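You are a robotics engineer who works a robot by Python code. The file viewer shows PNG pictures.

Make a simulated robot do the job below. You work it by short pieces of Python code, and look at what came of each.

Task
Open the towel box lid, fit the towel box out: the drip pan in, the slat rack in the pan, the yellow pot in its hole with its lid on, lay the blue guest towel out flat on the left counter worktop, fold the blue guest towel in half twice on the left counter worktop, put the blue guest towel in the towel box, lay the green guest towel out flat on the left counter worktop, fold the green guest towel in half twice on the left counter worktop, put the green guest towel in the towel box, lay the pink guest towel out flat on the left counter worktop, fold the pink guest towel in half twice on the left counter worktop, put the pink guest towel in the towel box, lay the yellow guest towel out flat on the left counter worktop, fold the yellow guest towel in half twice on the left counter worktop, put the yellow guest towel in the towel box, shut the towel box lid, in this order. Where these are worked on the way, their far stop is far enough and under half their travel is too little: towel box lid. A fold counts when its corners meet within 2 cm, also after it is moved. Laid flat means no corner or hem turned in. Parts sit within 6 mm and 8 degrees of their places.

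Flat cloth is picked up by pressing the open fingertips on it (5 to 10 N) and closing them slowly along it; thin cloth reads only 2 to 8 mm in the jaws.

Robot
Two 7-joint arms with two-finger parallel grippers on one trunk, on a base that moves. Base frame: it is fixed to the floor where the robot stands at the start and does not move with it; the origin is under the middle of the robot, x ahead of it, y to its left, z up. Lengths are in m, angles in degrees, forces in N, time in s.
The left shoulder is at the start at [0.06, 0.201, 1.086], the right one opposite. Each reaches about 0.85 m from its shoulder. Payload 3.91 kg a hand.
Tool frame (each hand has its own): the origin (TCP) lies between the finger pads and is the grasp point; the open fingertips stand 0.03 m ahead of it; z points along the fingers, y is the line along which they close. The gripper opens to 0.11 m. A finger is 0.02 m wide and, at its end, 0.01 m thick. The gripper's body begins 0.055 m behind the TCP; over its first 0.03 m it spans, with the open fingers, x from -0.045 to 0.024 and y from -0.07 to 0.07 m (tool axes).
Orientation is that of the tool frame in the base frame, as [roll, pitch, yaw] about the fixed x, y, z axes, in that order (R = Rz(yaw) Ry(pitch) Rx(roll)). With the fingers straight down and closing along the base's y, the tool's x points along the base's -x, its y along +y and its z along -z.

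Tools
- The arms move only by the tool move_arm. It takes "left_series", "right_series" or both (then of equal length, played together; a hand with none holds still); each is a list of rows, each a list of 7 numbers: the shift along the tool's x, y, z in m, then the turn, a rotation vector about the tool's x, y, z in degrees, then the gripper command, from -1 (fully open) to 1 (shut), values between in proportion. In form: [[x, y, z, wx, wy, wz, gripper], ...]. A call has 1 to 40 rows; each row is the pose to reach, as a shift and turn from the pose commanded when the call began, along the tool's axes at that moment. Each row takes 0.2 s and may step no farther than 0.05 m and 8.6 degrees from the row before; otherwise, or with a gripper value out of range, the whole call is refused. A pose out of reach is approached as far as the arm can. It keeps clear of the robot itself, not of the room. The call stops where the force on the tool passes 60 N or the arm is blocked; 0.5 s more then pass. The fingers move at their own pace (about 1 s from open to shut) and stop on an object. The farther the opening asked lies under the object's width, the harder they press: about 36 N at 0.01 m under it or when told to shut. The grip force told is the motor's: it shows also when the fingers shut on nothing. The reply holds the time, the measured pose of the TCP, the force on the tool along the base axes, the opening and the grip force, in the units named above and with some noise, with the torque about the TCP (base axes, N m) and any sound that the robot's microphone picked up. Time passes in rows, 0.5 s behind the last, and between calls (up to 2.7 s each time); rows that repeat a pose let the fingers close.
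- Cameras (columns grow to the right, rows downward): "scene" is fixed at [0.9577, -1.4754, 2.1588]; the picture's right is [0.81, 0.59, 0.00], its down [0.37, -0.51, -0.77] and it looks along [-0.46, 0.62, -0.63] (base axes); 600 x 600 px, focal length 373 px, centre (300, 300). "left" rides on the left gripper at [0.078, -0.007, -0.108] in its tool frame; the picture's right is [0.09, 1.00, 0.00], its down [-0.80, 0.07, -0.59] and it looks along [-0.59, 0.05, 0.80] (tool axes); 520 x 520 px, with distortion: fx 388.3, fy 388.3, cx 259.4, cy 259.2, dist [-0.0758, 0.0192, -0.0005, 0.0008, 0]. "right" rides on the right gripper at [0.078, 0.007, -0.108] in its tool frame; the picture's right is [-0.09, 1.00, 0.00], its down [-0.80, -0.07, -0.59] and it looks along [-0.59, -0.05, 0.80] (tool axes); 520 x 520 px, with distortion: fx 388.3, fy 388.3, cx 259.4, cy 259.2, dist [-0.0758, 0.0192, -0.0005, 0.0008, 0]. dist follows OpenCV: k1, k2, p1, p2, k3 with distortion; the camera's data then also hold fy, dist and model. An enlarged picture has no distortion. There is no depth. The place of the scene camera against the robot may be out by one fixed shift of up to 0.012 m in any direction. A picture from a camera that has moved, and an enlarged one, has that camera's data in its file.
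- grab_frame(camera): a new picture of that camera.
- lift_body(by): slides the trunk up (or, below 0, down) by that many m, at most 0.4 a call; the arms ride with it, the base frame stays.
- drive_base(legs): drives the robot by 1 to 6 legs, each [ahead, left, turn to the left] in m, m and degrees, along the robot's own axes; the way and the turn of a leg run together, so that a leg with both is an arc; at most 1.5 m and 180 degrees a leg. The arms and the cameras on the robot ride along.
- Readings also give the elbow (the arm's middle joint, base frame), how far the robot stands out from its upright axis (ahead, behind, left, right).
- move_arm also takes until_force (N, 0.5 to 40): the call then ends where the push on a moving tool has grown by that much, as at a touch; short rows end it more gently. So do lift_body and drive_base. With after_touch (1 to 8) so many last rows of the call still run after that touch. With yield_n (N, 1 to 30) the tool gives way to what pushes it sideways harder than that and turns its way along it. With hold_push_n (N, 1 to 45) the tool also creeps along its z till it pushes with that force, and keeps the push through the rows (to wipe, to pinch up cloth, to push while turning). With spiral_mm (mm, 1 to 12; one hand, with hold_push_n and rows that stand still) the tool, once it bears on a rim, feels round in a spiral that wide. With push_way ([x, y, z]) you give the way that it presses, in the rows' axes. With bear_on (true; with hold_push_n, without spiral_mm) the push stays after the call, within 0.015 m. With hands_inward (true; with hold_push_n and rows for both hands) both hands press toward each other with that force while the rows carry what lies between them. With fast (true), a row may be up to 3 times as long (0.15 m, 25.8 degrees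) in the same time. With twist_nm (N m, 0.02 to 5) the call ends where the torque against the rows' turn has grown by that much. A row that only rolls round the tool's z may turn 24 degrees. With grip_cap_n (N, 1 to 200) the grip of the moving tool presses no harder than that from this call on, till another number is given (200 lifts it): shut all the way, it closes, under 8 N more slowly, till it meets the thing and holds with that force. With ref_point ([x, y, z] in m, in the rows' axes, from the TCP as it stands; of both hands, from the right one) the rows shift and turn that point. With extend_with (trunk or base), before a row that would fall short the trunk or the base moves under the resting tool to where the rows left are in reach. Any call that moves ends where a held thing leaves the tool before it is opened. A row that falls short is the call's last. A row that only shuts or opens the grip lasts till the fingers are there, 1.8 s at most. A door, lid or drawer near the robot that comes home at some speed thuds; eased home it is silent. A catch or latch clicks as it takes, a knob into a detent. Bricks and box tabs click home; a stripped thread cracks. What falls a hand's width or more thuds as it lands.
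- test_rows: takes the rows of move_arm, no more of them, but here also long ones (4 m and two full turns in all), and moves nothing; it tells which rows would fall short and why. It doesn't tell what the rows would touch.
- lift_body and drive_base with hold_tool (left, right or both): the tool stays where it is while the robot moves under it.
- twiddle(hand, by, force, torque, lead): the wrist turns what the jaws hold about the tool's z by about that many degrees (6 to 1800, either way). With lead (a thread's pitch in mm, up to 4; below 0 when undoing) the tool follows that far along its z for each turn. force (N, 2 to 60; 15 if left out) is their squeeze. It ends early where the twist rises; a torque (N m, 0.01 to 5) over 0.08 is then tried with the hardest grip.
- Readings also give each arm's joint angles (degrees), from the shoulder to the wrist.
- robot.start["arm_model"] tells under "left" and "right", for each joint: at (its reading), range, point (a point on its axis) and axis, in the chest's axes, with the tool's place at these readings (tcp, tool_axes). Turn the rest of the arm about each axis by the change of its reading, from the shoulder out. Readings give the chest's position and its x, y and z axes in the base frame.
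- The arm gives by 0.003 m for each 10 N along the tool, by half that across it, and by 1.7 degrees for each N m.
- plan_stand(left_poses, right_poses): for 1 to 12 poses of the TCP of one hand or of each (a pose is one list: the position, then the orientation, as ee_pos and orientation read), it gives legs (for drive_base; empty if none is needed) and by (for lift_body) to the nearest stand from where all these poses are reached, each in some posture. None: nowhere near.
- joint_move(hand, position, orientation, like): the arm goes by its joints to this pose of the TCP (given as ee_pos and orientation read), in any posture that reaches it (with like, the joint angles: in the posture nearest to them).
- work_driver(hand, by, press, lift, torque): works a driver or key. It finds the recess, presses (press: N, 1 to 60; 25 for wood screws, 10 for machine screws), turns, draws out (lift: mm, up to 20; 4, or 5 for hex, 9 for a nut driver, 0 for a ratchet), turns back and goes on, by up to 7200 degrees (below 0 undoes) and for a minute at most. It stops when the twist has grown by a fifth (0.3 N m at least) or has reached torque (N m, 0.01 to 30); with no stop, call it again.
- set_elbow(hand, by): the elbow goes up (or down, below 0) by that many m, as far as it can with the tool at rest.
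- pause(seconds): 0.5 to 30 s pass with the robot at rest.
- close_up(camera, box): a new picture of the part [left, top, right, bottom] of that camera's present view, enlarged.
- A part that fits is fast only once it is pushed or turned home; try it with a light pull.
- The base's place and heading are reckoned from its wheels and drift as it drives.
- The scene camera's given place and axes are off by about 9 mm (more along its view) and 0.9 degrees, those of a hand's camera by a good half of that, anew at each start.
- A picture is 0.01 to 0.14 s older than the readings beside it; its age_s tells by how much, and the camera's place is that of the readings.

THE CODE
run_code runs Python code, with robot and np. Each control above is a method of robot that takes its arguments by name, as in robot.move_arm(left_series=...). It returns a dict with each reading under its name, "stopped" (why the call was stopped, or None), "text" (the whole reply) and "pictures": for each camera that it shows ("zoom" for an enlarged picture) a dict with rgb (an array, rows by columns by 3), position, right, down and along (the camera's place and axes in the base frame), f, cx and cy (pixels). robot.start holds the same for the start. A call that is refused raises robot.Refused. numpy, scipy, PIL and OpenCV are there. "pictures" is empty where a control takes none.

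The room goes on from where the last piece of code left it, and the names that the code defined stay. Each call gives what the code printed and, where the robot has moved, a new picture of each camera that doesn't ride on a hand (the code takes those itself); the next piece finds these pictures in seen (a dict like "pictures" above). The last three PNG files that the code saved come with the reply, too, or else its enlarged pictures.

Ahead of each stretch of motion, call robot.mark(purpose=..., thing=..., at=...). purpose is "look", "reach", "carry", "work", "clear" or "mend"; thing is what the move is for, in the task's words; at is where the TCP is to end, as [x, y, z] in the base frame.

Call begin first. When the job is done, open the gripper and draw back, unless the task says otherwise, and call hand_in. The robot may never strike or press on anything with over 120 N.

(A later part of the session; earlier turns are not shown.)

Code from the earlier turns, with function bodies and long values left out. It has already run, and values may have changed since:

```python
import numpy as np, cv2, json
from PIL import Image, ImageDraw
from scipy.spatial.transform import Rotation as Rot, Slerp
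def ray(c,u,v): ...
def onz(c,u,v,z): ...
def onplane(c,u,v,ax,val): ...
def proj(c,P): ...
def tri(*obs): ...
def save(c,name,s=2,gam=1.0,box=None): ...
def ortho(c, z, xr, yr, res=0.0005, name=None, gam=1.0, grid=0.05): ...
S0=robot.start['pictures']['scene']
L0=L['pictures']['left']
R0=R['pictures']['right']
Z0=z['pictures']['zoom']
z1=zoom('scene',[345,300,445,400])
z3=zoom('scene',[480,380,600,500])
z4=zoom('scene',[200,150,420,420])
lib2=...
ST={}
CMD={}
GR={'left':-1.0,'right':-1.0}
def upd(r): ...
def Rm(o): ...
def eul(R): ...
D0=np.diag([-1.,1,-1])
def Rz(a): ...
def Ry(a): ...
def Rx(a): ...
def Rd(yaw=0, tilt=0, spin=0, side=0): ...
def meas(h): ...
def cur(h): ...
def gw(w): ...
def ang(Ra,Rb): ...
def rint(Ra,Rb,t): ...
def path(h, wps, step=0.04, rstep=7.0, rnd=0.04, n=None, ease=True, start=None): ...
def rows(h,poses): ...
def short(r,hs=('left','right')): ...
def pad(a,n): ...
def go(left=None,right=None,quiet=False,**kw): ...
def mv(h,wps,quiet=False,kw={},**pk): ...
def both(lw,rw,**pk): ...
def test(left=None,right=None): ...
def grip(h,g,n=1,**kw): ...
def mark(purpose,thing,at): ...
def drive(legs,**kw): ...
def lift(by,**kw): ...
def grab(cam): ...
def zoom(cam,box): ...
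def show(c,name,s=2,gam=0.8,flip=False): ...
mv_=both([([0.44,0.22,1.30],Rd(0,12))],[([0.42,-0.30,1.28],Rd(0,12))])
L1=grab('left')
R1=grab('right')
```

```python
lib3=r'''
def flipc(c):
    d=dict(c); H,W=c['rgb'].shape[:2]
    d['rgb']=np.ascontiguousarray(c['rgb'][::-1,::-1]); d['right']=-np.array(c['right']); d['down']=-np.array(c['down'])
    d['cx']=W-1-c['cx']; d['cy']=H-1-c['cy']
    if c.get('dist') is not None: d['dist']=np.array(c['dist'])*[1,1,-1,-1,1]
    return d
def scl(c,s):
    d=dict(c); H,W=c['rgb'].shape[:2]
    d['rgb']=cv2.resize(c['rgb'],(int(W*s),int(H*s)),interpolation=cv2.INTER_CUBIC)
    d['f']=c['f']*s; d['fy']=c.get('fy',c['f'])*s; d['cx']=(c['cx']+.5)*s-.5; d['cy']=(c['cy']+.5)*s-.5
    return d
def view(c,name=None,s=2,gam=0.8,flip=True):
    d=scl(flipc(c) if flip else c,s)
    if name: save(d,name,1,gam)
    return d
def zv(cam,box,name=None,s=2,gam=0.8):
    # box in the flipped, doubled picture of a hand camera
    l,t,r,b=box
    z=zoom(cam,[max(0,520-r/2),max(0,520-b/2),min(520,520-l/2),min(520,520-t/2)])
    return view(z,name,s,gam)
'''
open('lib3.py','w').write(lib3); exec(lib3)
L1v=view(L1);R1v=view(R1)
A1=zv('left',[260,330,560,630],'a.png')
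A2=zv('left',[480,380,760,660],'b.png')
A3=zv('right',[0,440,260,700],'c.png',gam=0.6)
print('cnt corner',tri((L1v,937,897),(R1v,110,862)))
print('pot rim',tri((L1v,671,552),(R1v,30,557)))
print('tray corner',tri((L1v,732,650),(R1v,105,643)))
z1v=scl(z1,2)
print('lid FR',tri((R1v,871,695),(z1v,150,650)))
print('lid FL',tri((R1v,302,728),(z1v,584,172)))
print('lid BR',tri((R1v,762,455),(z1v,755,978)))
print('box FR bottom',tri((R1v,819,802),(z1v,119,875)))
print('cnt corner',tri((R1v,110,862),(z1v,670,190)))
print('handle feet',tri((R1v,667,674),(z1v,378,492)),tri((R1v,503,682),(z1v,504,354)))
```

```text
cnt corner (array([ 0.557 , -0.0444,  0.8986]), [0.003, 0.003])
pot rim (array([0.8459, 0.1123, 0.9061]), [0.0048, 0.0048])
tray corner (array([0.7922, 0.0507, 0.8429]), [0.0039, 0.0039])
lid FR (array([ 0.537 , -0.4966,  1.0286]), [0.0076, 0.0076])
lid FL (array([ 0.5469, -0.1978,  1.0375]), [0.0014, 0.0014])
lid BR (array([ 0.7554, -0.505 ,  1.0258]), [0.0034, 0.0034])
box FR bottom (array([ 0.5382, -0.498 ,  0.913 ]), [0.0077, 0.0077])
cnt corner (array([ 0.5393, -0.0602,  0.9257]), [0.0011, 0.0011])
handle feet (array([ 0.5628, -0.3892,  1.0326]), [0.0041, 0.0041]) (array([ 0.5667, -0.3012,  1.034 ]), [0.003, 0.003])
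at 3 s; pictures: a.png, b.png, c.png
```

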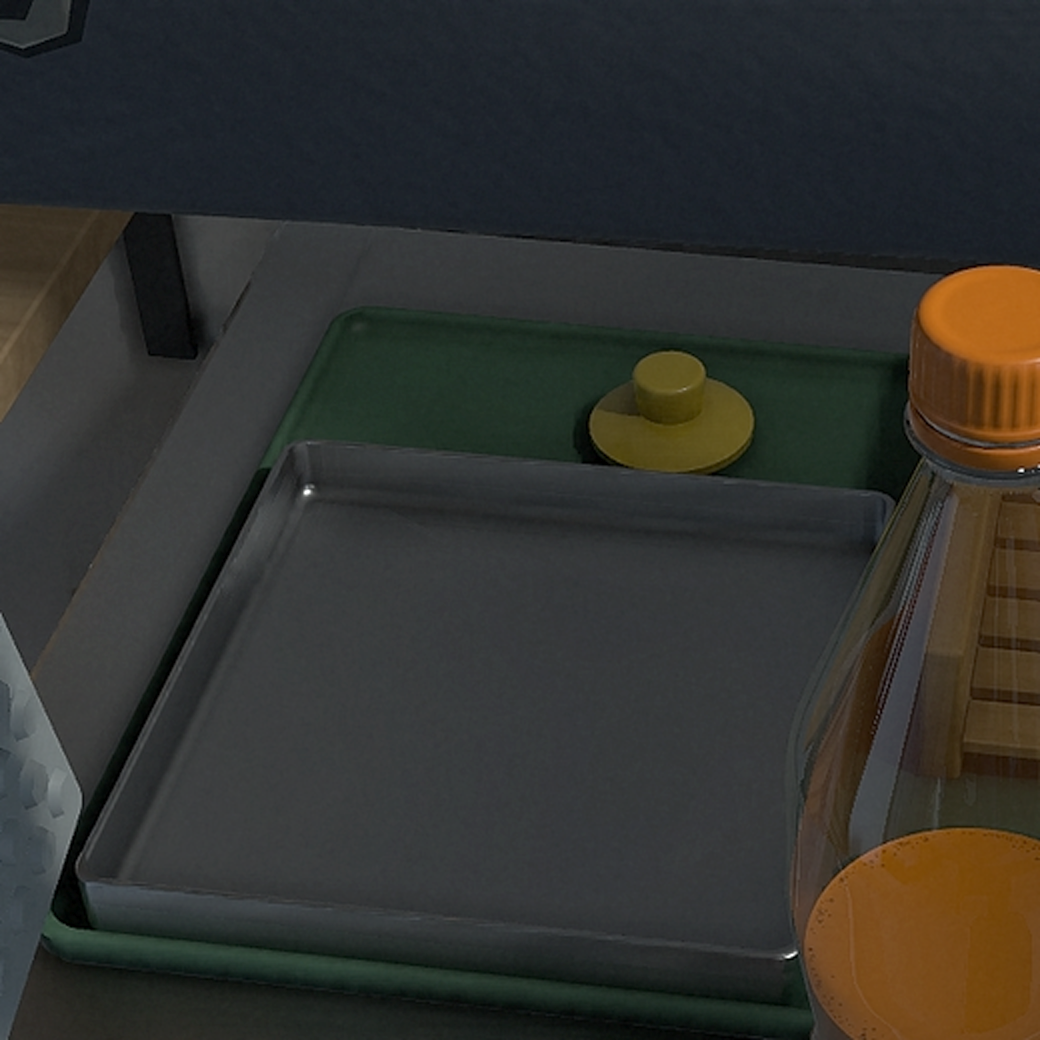

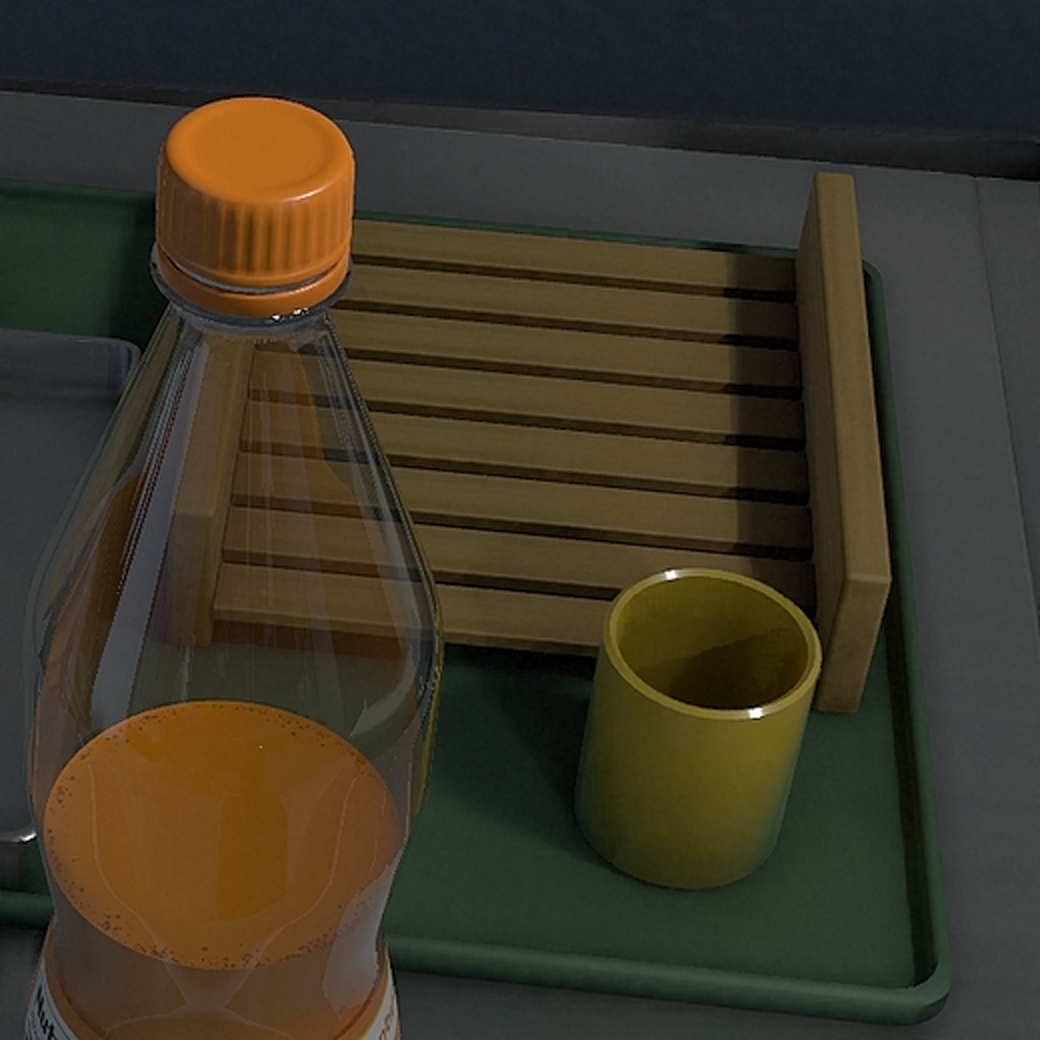

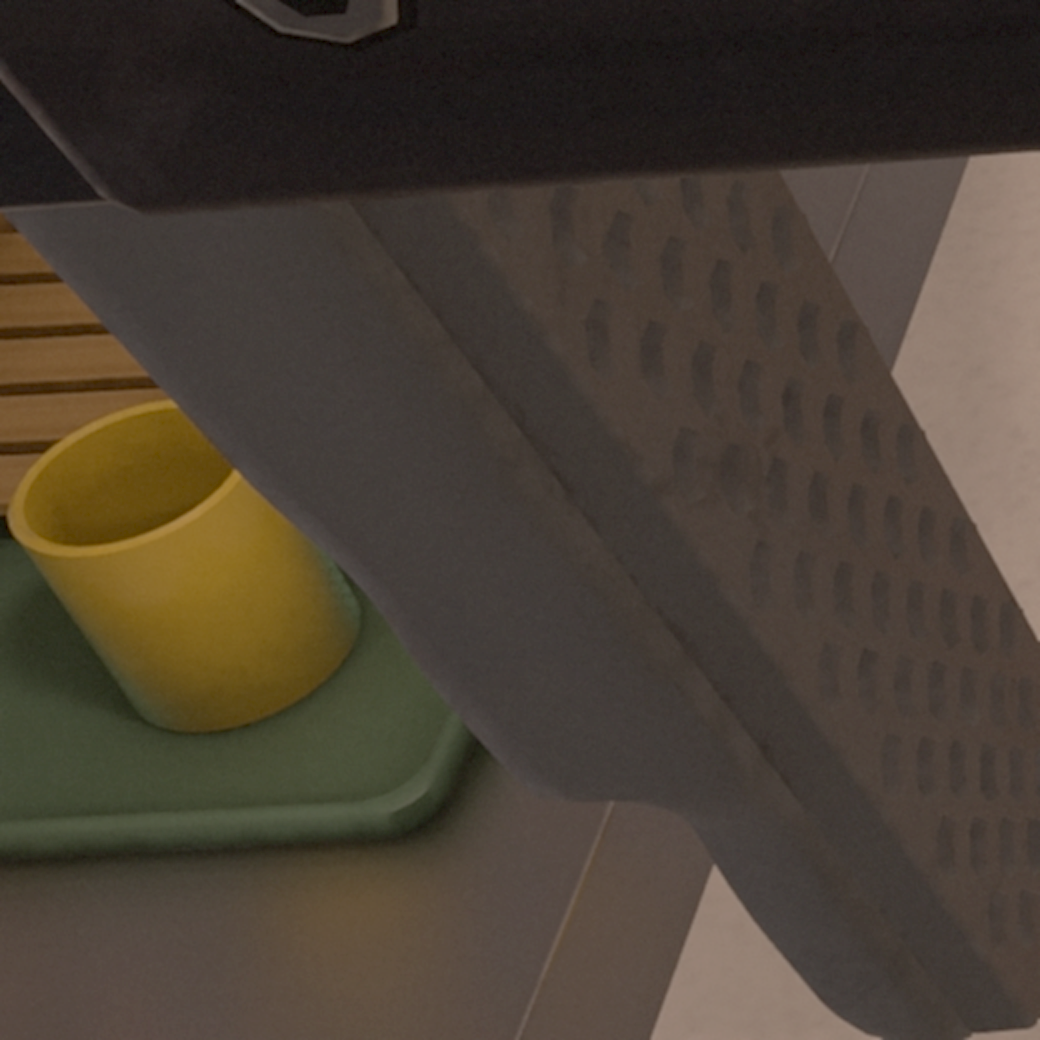

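```python
def mount(c,h):
    p,R=meas(h); Rc=np.stack([c['right'],c['down'],c['along']],1)
    return R.T@(np.array(c['position'])-p),R.T@Rc
for h,c in(('left',L1),('right',R1)): print(h,*mount(c,h),sep='\n')
ims=[];FZ={}
for h in('left','right'):
    p,R=meas(h); row=[]
    for sgn,box in((-1,[70,160,170,260]),(1,[350,150,450,250])):
        zc=zoom(h,box); FZ[h,sgn]=zc
        im=(255*(zc['rgb']/255.)**0.7).astype(np.uint8).copy()
        for x in(-0.01,0.01):
            pts=[proj(zc,p+R@np.array([x,sgn*0.0551,zz])) for zz in(0.03,0.0)]
            cv2.line(im,tuple(int(round(a)) for a in pts[0]),tuple(int(round(a)) for a in pts[1]),(255,0,0),1)
            cv2.circle(im,tuple(int(round(a)) for a in pts[0]),4,(255,255,0),1)
        row.append(im)
    ims.append(np.hstack(row))
Image.fromarray(np.vstack(ims)).save('a.png')
B1=zv('right',[470,560,710,800],'b.png',gam=0.7)
S1z=zoom('scene',[330,200,430,300]); S1zv=view(S1z,'c.png',2,0.6,False)
```

```text
left
[ 0.0778 -0.0074 -0.1081]
[[ 0.0874 -0.8014 -0.5918]
 [ 0.9962  0.07    0.0522]
 [-0.0004 -0.5942  0.8044]]
right
[ 0.078   0.0074 -0.1083]
[[-0.0882 -0.802  -0.5909]
 [ 0.9961 -0.0711 -0.0522]
 [-0.0001 -0.5932  0.8051]]
at 3 s; pictures: a.png, b.png, c.png
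```

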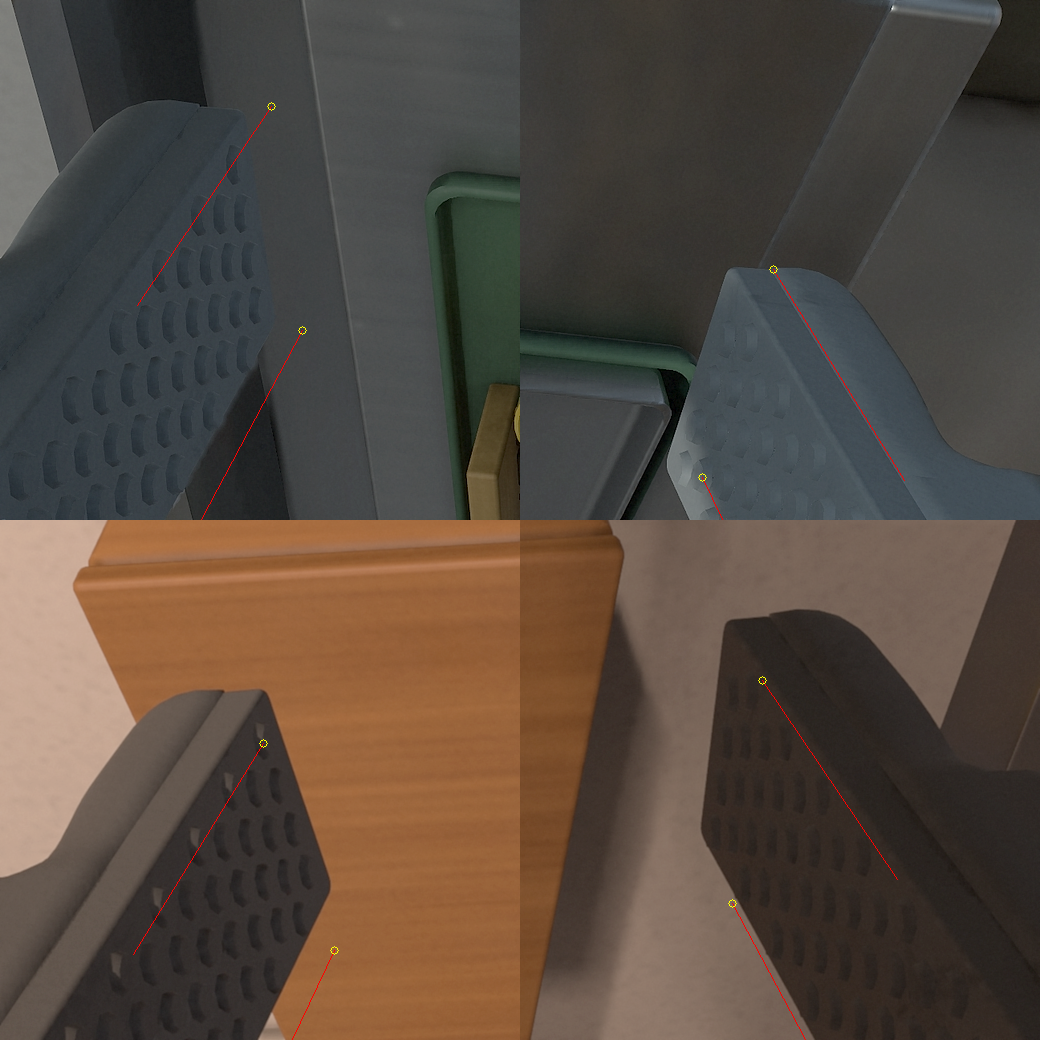

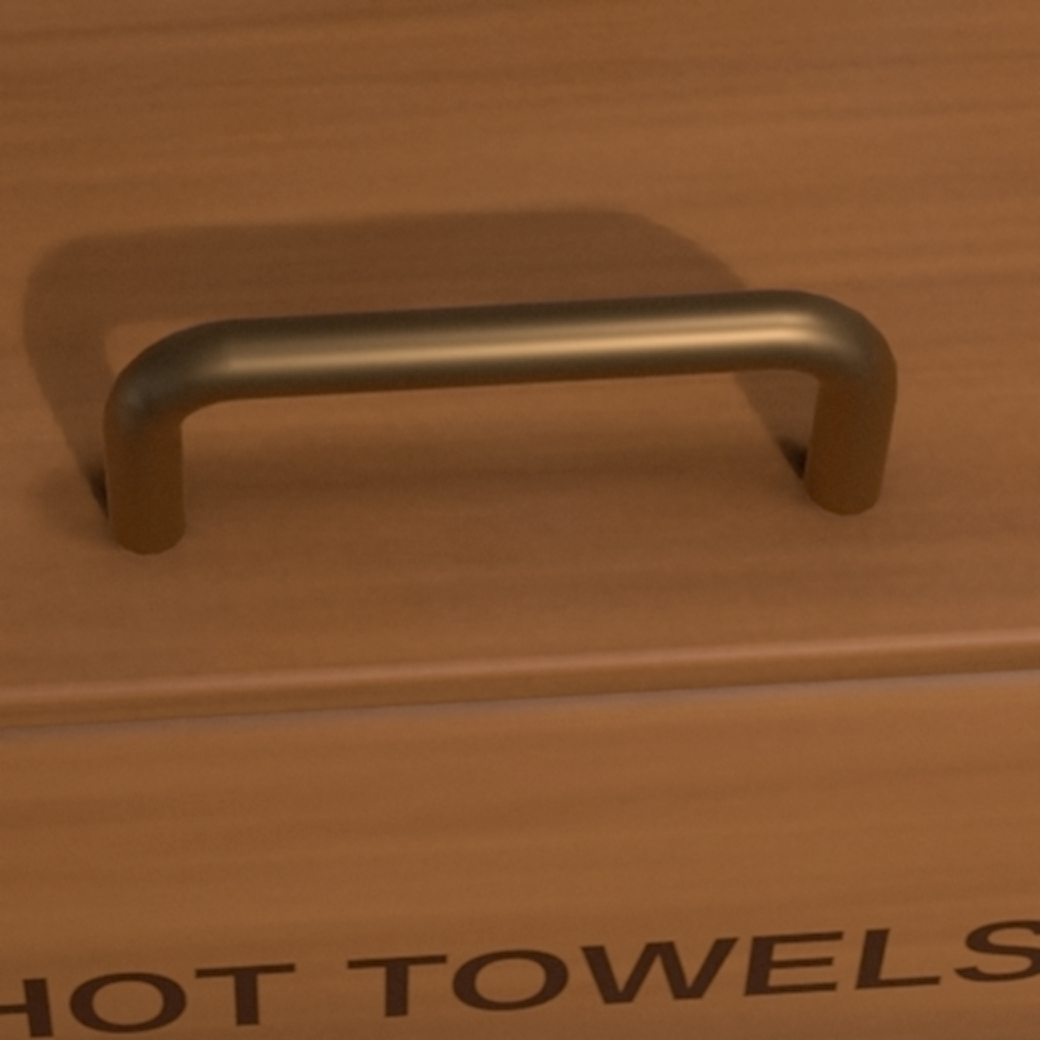

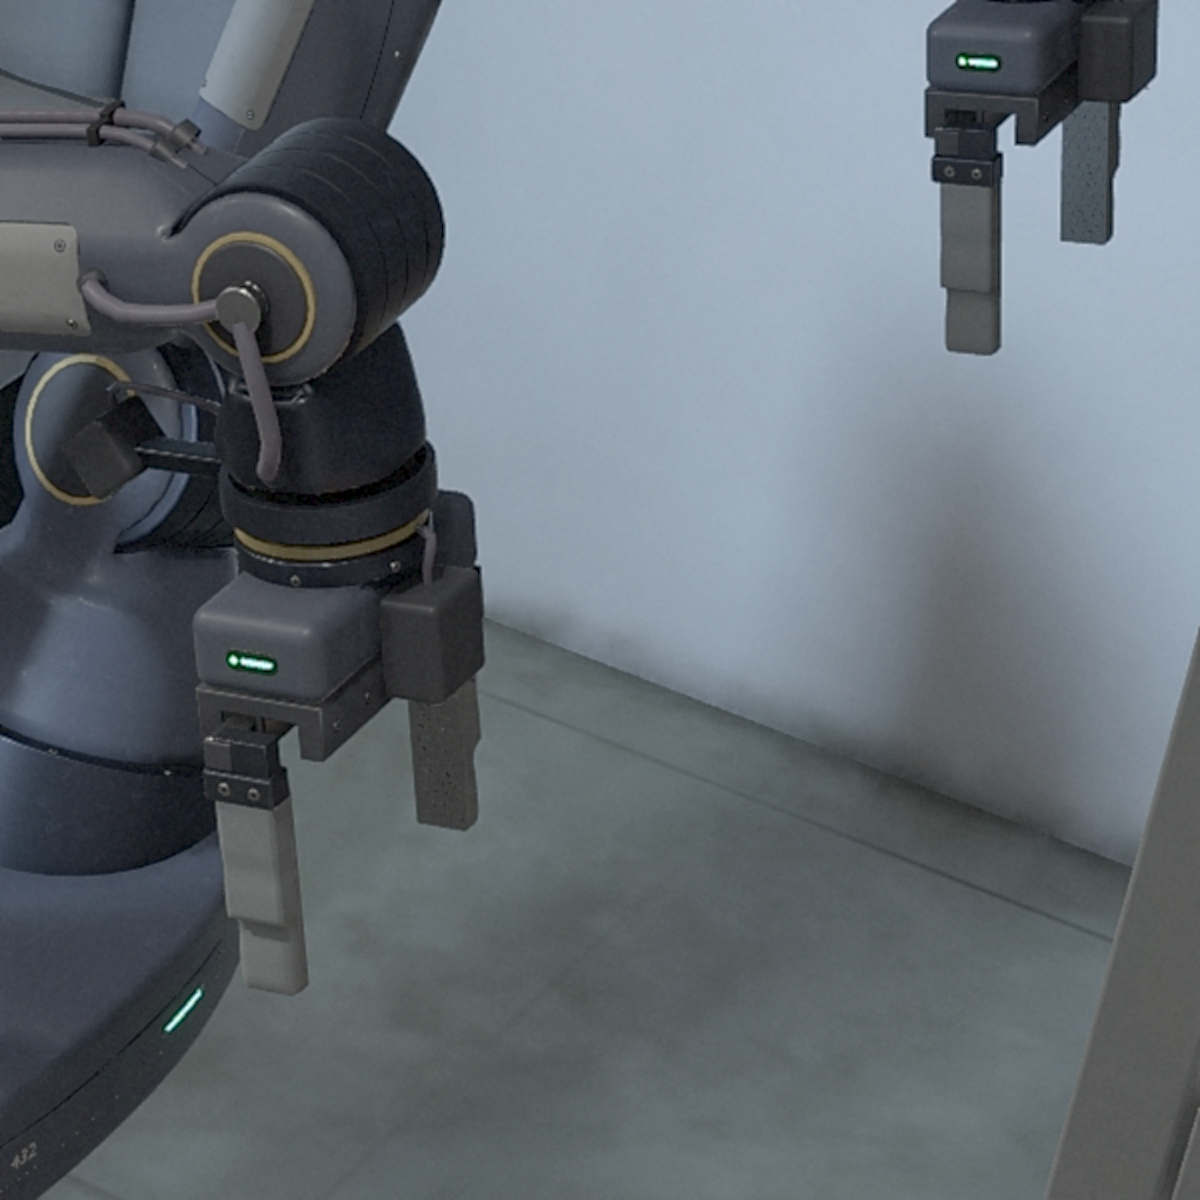

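```python
lib4=r'''
from scipy.optimize import least_squares
CAL=globals().get('CAL') or {k:np.zeros(6) for k in('left','right','scene')}
def tag(c,cam,flip=False):
    c['cam']=cam; c['flip']=flip
    c['nom']=(np.array(c['position'],float),np.stack([c['right'],c['down'],c['along']],1).astype(float))
    return fix(c)
def fix(c,cal=None):
    p,Rc=c['nom']; x=(cal or CAL)[c['cam']]
    U,_,Vt=np.linalg.svd(Rc); Rc=U@Vt
    F=np.diag([-1.,-1,1]) if c['flip'] else np.eye(3)
    Ru=Rc@F; p=p+Ru@x[:3]; Rn=Ru@Rot.from_rotvec(x[3:]).as_matrix()@F
    c['position']=p; c['right'],c['down'],c['along']=Rn[:,0],Rn[:,1],Rn[:,2]
    return c
def flipc(c):
    d=dict(c); H,W=c['rgb'].shape[:2]
    d['rgb']=np.ascontiguousarray(c['rgb'][::-1,::-1]); d['right']=-np.array(c['right']); d['down']=-np.array(c['down'])
    d['cx']=W-1-c['cx']; d['cy']=H-1-c['cy']
    if c.get('dist') is not None: d['dist']=np.array(c['dist'])*[1,1,-1,-1,1]
    if 'nom' in c: d['nom']=(c['nom'][0],c['nom'][1]@np.diag([-1.,-1,1])); d['flip']=not c['flip']
    return d
def grab(cam): return tag(dict(robot.grab_frame(camera=cam)['pictures'][cam]),cam)
def zoom(cam,box): return tag(dict(robot.close_up(camera=cam,box=[int(round(b)) for b in box])['pictures']['zoom']),cam)
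def zat(cam,c,P,half=50):
    # enlarged picture round a base point; c is the present unflipped picture of that camera
    u,v=proj(c,P); W=c['rgb'].shape[1]
    u=np.clip(u,half,W-half); v=np.clip(v,half,W-half)
    return zoom(cam,[u-half,v-half,u+half,v+half])
def sheet(cs,name,cols=2,gam=0.7):
    ims=[cv2.resize((255*(c['rgb']/255.)**gam).astype(np.uint8),(c['rgb'].shape[1],c['rgb'].shape[0])) for c in cs]
    H=max(i.shape[0] for i in ims);W=max(i.shape[1] for i in ims)
    o=np.zeros((H*int(np.ceil(len(ims)/cols)),W*cols,3),np.uint8)
    for k,i in enumerate(ims): o[k//cols*H:k//cols*H+i.shape[0],k%cols*W:k%cols*W+i.shape[1]]=i
    Image.fromarray(o).save(name)
def draw(c,lines,name,gam=0.8,col=(255,0,0)):
    im=(255*(c['rgb']/255.)**gam).astype(np.uint8).copy()
    for l in lines:
        l=np.array(l,float).reshape(-1,3)
        if len(l)==1:
            u=proj(c,l[0]); cv2.circle(im,(int(round(u[0])),int(round(u[1]))),4,col,1,cv2.LINE_AA); continue
        pts=np.vstack([np.linspace(l[i],l[i+1],8) for i in range(len(l)-1)])
        cv2.polylines(im,[(proj(c,pts)*8).round().astype(np.int32)],False,col,1,cv2.LINE_AA,3)
    Image.fromarray(im).save(name)
def circ(p,r,n=24): return [np.array(p)+r*np.array([np.cos(a),np.sin(a),0]) for a in np.linspace(0,2*np.pi,n+1)]
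'''
open('lib4.py','w').write(lib4); exec(lib4)
for c in (L0,L1): tag(c,'left')
for c in (R0,R1): tag(c,'right')
for c in (S0,Z0,z1,z1v,S1z,S1zv): tag(c,'scene')
for c in (L1v,A1,A2): tag(c,'left',True)
for c in (R1v,A3,B1): tag(c,'right',True)
for k,c in FZ.items(): tag(c,k[0])
T1={h:meas(h) for h in('left','right')}
Ca=zv('right',[700,620,920,840],s=1); Cb=zv('right',[220,660,440,880],s=1); Cc=zv('right',[0,740,220,960],s=1); Cd=zv('right',[640,380,860,600],s=1)
sheet([Ca,Cb,Cc,Cd],'a.png')
Ce=zv('left',[760,760,980,980],s=1); Cf=zv('left',[80,680,300,900],s=1); Cg=zv('left',[380,800,600,1020],s=1);Ch=zv('left',[820,420,1040,640],s=1)
sheet([Ce,Cf,Cg,Ch],'b.png')
L0v=view(L0,'c.png')
```

```text
at 3 s; pictures: a.png, b.png, c.png
```

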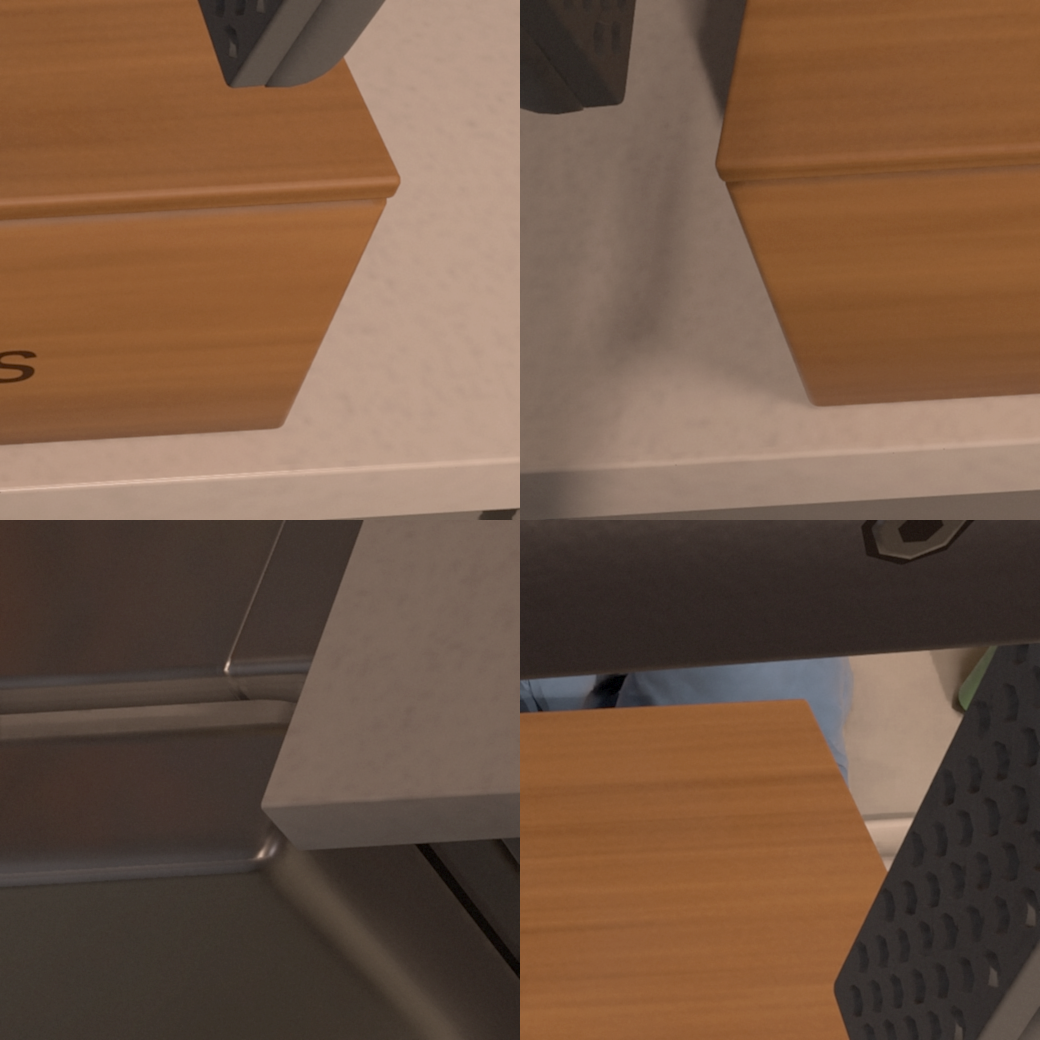

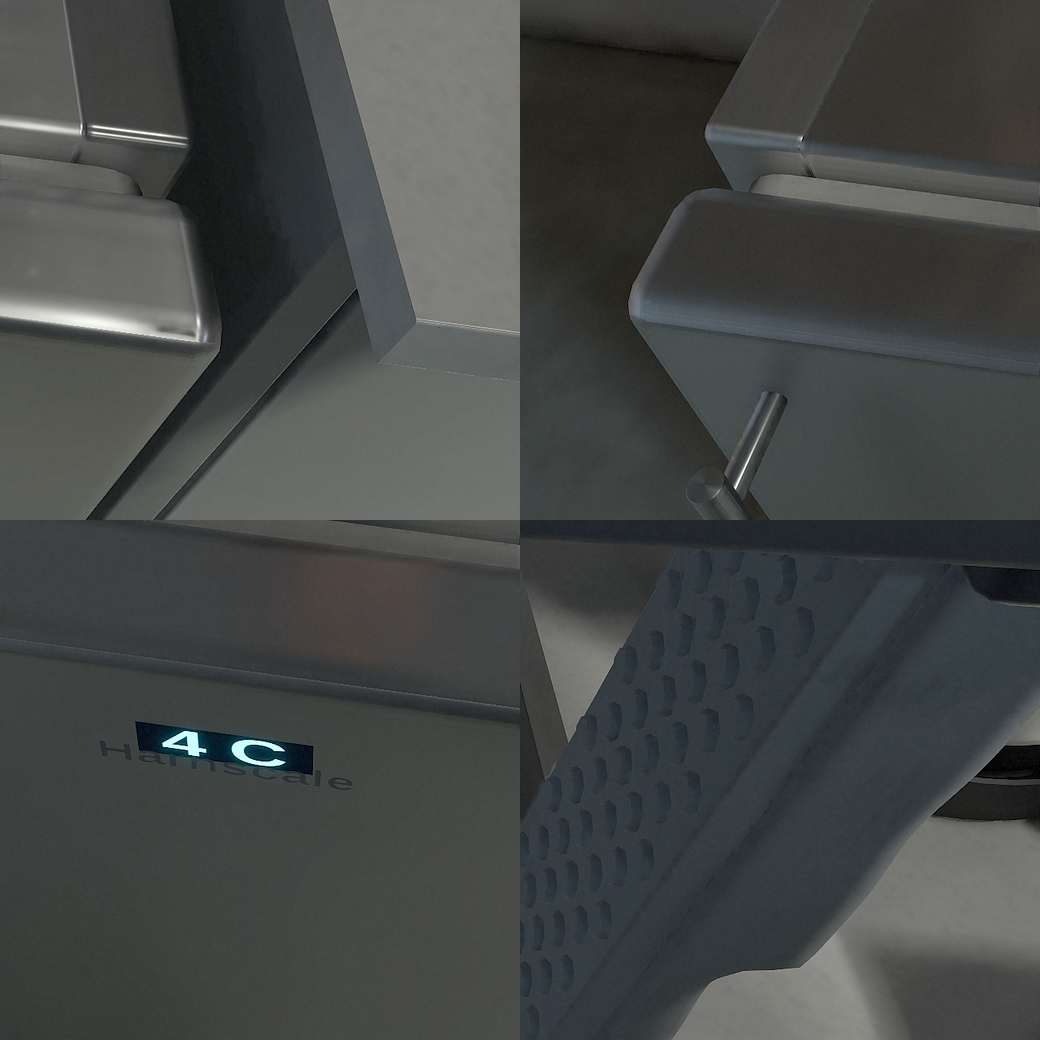

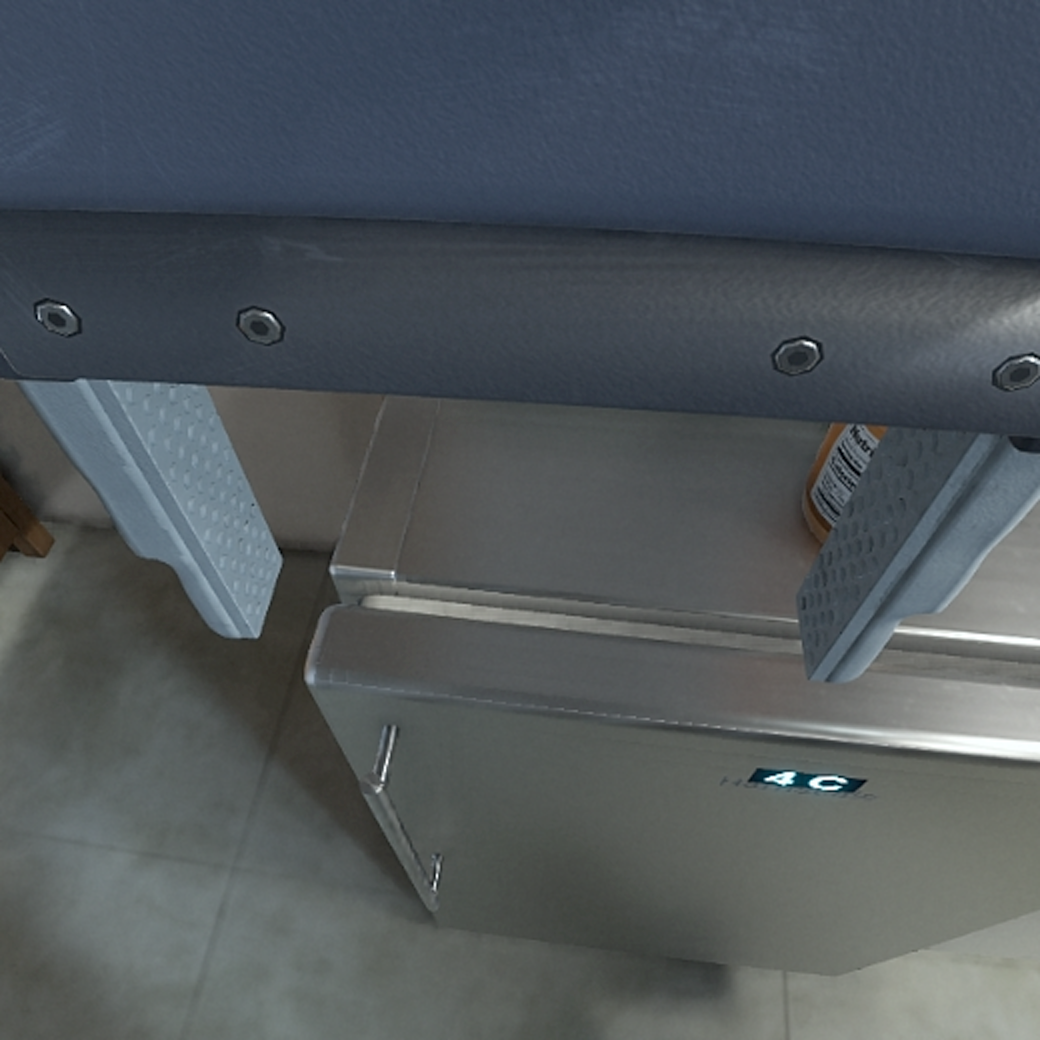

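```python
lib5=r'''
def ba(known,shared,extra=None,verbose=True):
    # known: (c,u,v,P,sigma_m); shared: name -> [(c,u,v)]
    names=list(shared); P0=[tri(*[(fix(c),u,v) for c,u,v in shared[n]])[0] for n in names]
    cams=['left','right','scene']
    sp={'left':[.003]*3+[.006]*3,'right':[.003]*3+[.006]*3,'scene':[.008]*3+[.01]*3}
    def rd(c,u,v,P,cal):
        d=fix({k:c[k] for k in c if k!='rgb'},cal); o,r=ray(d,u,v); D=P-o
        e=D-(D@r)*r; return np.array([e@d['right'],e@d['down']]),np.linalg.norm(D)
    def res(x,vb=False):
        cal={k:x[6*i:6*i+6] for i,k in enumerate(cams)}; Ps=dict(zip(names,x[18:].reshape(-1,3))); out=[]
        for k in cams: out+=list(cal[k]/sp[k])
        for c,u,v,P,s in known:
            e,_=rd(c,u,v,np.array(P),cal); out+=list(e/s)
            if vb: print(' known',c['cam'],(e*1000).round(1))
        for n in names:
            es=[]
            for c,u,v in shared[n]:
                e,D=rd(c,u,v,Ps[n],cal); out+=list(e/(0.0005+0.0012*D)); es.append((e*1000).round(1).tolist())
            if vb: print(n,Ps[n],es)
        if extra: out+=list(extra(Ps))
        return np.array(out)
    x0=np.r_[np.concatenate([CAL[k] for k in cams]),np.ravel(P0)]
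    s=least_squares(res,x0,x_scale=0.003,loss='soft_l1',f_scale=2)
    for i,k in enumerate(cams): CAL[k]=s.x[6*i:6*i+6]
    res(s.x,verbose)
    sd=np.sqrt(np.diag(np.linalg.inv(s.jac.T@s.jac)))
    for i,k in enumerate(cams): print(k,(CAL[k][:3]*1000).round(1),np.degrees(CAL[k][3:]).round(2),'sd',(sd[6*i:6*i+3]*1000).round(1),np.degrees(sd[6*i+3:6*i+6]).round(2))
    return dict(zip(names,s.x[18:].reshape(-1,3)))
def refix():
    for v in list(globals().values()):
        if isinstance(v,dict) and 'nom' in v: fix(v)
'''
open('lib5.py','w').write(lib5); exec(lib5)
def tp(h,v,T=None):
    p,R=(T or T1)[h]; return p+R@np.array(v)
KN=[]
for (h,s),pts in {('left',-1):[(243,109),(274,322)],('left',1):[(209,267),(145,466)],('right',-1):[(267,169),(332,366)],('right',1):[(206,100),(180,313)]}.items():
    for x,(u,v) in zip((0.0097,-0.0097),pts): KN.append((FZ[h,s],u,v,tp(h,[x,s*0.0551,0.03]),0.0004))
KN+=[(S1zv,417,824,tp('right',[.0097,.0551,.03]),.0015),(S1zv,470,831,tp('right',[-.0097,.0551,.03]),.0015),(S1zv,1061,240,tp('left',[.0097,.0551,.03]),.002),(S1zv,1108,245,tp('left',[-.0097,.0551,.03]),.002)]
T0={h:(np.array(robot.start[h+'_ee_pos']),Rm(robot.start[h+'_orientation'])) for h in('left','right')}
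KN+=[(z1v,245,386,tp('right',[-.0097,.0551,.03],T0),.0015)]
SH={'lidFR':[(Ca,402,179),(z1v,149,650)],'lidFL':[(Cb,714-520,163),(z1v,584,171)],'lidBR':[(Cd,807-520,699-520),(z1v,756,979)],
 'boxFR':[(Ca,283,429),(z1v,118,876)],'cnt':[(Cc,262,806-520),(Ce,416,320),(z1v,670,190)],'cntlow':[(Cc,295,849-520),(Ce,379,363)],
 'hR':[(B1,843,490),(z1v,378,492)],'hL':[(B1,147,528),(z1v,504,353)],
 'seamR':[(Cc,228,670-520),(Ce,84,129)],'seamL':[(Cf,802-520,139),(L0v,396,574)],
 'dispL':[(Cg,136,722-520),(L0v,757,768)],'dispR':[(Cg,313,746-520),(L0v,867,779)],'fh':[(Cf,706-520,485),(L0v,374,788)],
 'pot':[(A2,712,643),(A3,127,478)]}
def ex(P): return [(P['lidFR'][2]-P['lidFL'][2])/.0005,(P['lidFR'][2]-P['lidBR'][2])/.0005,(P['hR'][2]-P['lidFR'][2])/.0007,(P['hL'][2]-P['lidFR'][2])/.0007,(P['cnt'][2]-P['boxFR'][2])/.0007,(P['seamR'][2]-P['seamL'][2])/.0007,
   *((P['boxFR']-P['lidFR'])[:2]/.001),*((P['cnt']-P['cntlow'])[:2]/.0005)]
PT=ba(KN,SH,ex); refix()
```

```text
known left [ 0.  -0.2]
 known left [ 0. -0.]
 known left [0.  0.1]
 known left [-0.   0.2]
 known right [-0.1 -0.1]
 known right [0.1 0.1]
 known right [-0. -0.]
 known right [0.  0.2]
 known scene [0.5 0.3]
 known scene [-0.8  1. ]
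 known scene [0.3 0.3]
 known scene [-0.5 -0.1]
 known scene [-0.3 -1.9]
lidFR [ 0.5503 -0.4971  1.0266] [[0.3, 0.1], [1.9, -0.8]]
lidFL [ 0.562  -0.1874  1.0266] [[-0.0, 0.1], [0.2, 0.2]]
lidBR [ 0.7699 -0.5063  1.0266] [[0.0, -0.2], [-0.4, -0.4]]
boxFR [ 0.5504 -0.4971  0.9074] [[0.1, 0.2], [0.3, 0.3]]
cnt [ 0.5546 -0.0406  0.9073] [[-0.6, 0.2], [0.2, 0.2], [0.9, 0.2]]
cntlow [ 0.5546 -0.0406  0.8792] [[0.3, 0.3], [0.0, -0.6]]
hR [ 0.5779 -0.3876  1.0267] [[-0.1, 0.1], [0.1, 1.0]]
hL [ 0.5816 -0.2974  1.0266] [[-0.1, -0.0], [-0.4, 0.7]]
seamR [0.6364 0.0197 0.8439] [[-0.1, -0.4], [0.2, 0.3]]
seamL [0.6558 0.493  0.844 ] [[0.6, 0.4], [-0.3, -0.2]]
dispL [0.5791 0.2888 0.797 ] [[0.0, -0.0], [-0.0, 0.0]]
dispR [0.5772 0.2292 0.7966] [[0.0, -0.1], [-0.0, 0.1]]
fh [0.5456 0.4874 0.8185] [[-0.4, 0.7], [0.2, -0.4]]
pot [0.8411 0.1139 0.914 ] [[-0.0, 0.1], [-0.0, -0.1]]
left [ 3.2  1.4 -1.5] [ 0.28 -0.13 -0.02] sd [0.7 0.5 0.6] [0.17 0.2  0.15]
right [ 0.9  5.5 -4.1] [-0.07  0.11  0.26] sd [0.7 0.6 0.6] [0.19 0.21 0.15]
scene [5.1 2.5 8.4] [-0.26  0.46 -0.25] sd [5.7 5.5 6.4] [0.19 0.2  0.17]
at 3 s; pictures: none, as the robot has not moved
```

```python
print('bar',onplane(B1,500,347,0,0.5797),onplane(z1v,450,357,0,0.5797), 'dia',np.linalg.norm(onplane(B1,500,309,0,0.5797)-onplane(B1,500,385,0,0.5797)), np.linalg.norm(onz(B1,110,520,1.027)-onz(B1,186,520,1.027)))
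zt=0.846
print('pan front-left bottom',onz(A1,95,925,zt+0.004))
for zz in(0.866,0.871,0.876): print('pan',zz,[onz(A1,u,v,zz) for u,v in((72,880),(800,962),(897,492),(290,438))])
print('rack foot',onz(A2,818,713,zt),onz(A2,858,713,zt),onz(A2,205,645,zt))
f=onz(A2,858,713,zt); top=onplane(A2,890,578,0,f[0]); print('rack top',top,onz(A2,845,578,top[2]),onz(A2,853,175,top[2]),onz(A2,817,173,top[2]),onz(A2,215,512,top[2]),onz(A2,175,508,top[2]))
print('slat',onplane(A2,520,620,0,f[0]+0.003),onplane(A2,520,650,0,f[0]+0.003))
print('pot',onz(A2,603,632,0.914),onz(A2,821,655,0.914),onz(A2,686,888,zt))
print('potlid',onz(A1,589,420,0.857),onz(A1,755,428,0.857),onz(A1,672,424,0.857)); c_=onz(A1,672,424,0.857); print(onplane(A1,670,372,0,c_[0]),onplane(A1,634,372,0,c_[0]),onplane(A1,707,372,0,c_[0]))
b=onz(L1v,536,700,0.846); print('bottle',b,onz(L1v,536,742,0.846),onplane(A2,256,145,0,b[0]))
print('tray',[onz(L1v,u,v,0.855) for u,v in((273,600),(735,650),(357,419),(718,452))])
lib6=r'''
AM=robot.start['arm_model']
def fk(h,q):
    m=AM[h]; R=np.eye(3); t=np.zeros(3); pts=[]
    for i in range(7):
        a=np.array(m['axis'][i],float); a/=np.linalg.norm(a); p=np.array(m['point'][i])
        pts.append(R@p+t)
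        Ri=Rot.from_rotvec(a*np.radians(q[i]-m['at'][i])).as_matrix()
        t=R@(p-Ri@p)+t; R=R@Ri
    return R@np.array(m['tcp'])+t,R@np.array(m['tool_axes']).T,pts
def chest(): return np.array(ST['chest position']),np.array(ST['chest axes']).T
def ik(h,p,R,ch=None,q0=None):
    cp,cR=ch or chest(); q0=np.array(ST[h+'_joint angles'] if q0 is None else q0,float)
    pl=cR.T@(np.array(p)-cp); Rl=cR.T@R; rg=np.array(AM[h]['range'])
    def f(q):
        a,b,_=fk(h,q); return np.r_[(a-pl)*1000,Rot.from_matrix(Rl.T@b).as_rotvec(degrees=True)*3,(q-q0)*0.01]
    s=least_squares(f,np.clip(q0,rg[:,0]+3.1,rg[:,1]-3.1),bounds=(rg[:,0]+3,rg[:,1]-3),max_nfev=60)
    a,b,pts=fk(h,s.x)
    return s.x,float(np.linalg.norm(s.fun[:6])),[cp+cR@x for x in pts]
'''
open('lib6.py','w').write(lib6); exec(lib6)
for h in('left','right'):
    p,R,pts=fk(h,ST[h+'_joint angles']); cp,cR=chest(); print(cp+cR@p,meas(h)[0],ang(cR@R,meas(h)[1]),np.linalg.norm(pts[3]-pts[1]),np.linalg.norm(pts[5]-pts[3]))
print(ST['stands out'],ST['chest position'],ST['trunk travel left (down, up)'])
S1=grab('scene'); zb=zoom('scene',[255,310,375,430]); zbv=view(zb,'a.png',1.7,0.55,False)
```

```text
bar [ 0.5797 -0.3421  1.0593] [ 0.5797 -0.3482  1.0639] dia 0.01451320996878621 0.009832346121544657
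pan front-left bottom [0.8096 0.4658 0.85  ]
pan 0.866 [array([0.8109, 0.4695, 0.866 ]), array([0.8026, 0.2722, 0.866 ]), array([1.0021, 0.2646, 0.866 ]), array([1.0077, 0.4618, 0.866 ])]
pan 0.871 [array([0.8065, 0.4671, 0.871 ]), array([0.7982, 0.2717, 0.871 ]), array([0.9958, 0.2641, 0.871 ]), array([1.0014, 0.4594, 0.871 ])]
pan 0.876 [array([0.802 , 0.4647, 0.876 ]), array([0.7938, 0.2711, 0.876 ]), array([0.9896, 0.2637, 0.876 ]), array([0.9951, 0.4571, 0.876 ])]
rack foot [0.8884 0.0727 0.846 ] [0.8896 0.0619 0.846 ] [0.8965 0.2377 0.846 ]
rack top [0.8896 0.063  0.8955] [0.8883 0.0745 0.8955] [1.0692 0.0556 0.8955] [1.069  0.0664 0.8955] [0.8957 0.2367 0.8955] [0.8961 0.2472 0.8955]
slat [0.8926 0.1545 0.868 ] [0.8926 0.1533 0.857 ]
pot [0.8422 0.1399 0.914 ] [0.84  0.088 0.914] [0.8229 0.1111 0.846 ]
potlid [1.04   0.3706 0.857 ] [1.042  0.3153 0.857 ] [1.041  0.3429 0.857 ]
[1.041  0.3427 0.8782] [1.041  0.3547 0.8772] [1.041  0.3305 0.8792]
bottle [0.7214 0.2234 0.846 ] [0.6813 0.2205 0.846 ] [0.7214 0.2262 1.1311]
tray [array([0.799 , 0.4729, 0.855 ]), array([0.7845, 0.052 , 0.855 ]), array([1.0922, 0.4659, 0.855 ]), array([1.076 , 0.0376, 0.855 ])]
[0.4376 0.2196 1.3014] [0.4403 0.2196 1.3003] 0.1484031672460212 0.3379991860071638 0.31205251104674875
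[ 0.4158 -0.3009  1.2816] [ 0.4185 -0.3002  1.2802] 0.12839362188726508 0.33799653906080845 0.3120258006266061
[0.47, 0.29, 0.38, 0.38] [0.0014, -0.0002, 1.0854] [-0.53, 0.06]
at 3 s; pictures: a.png
```

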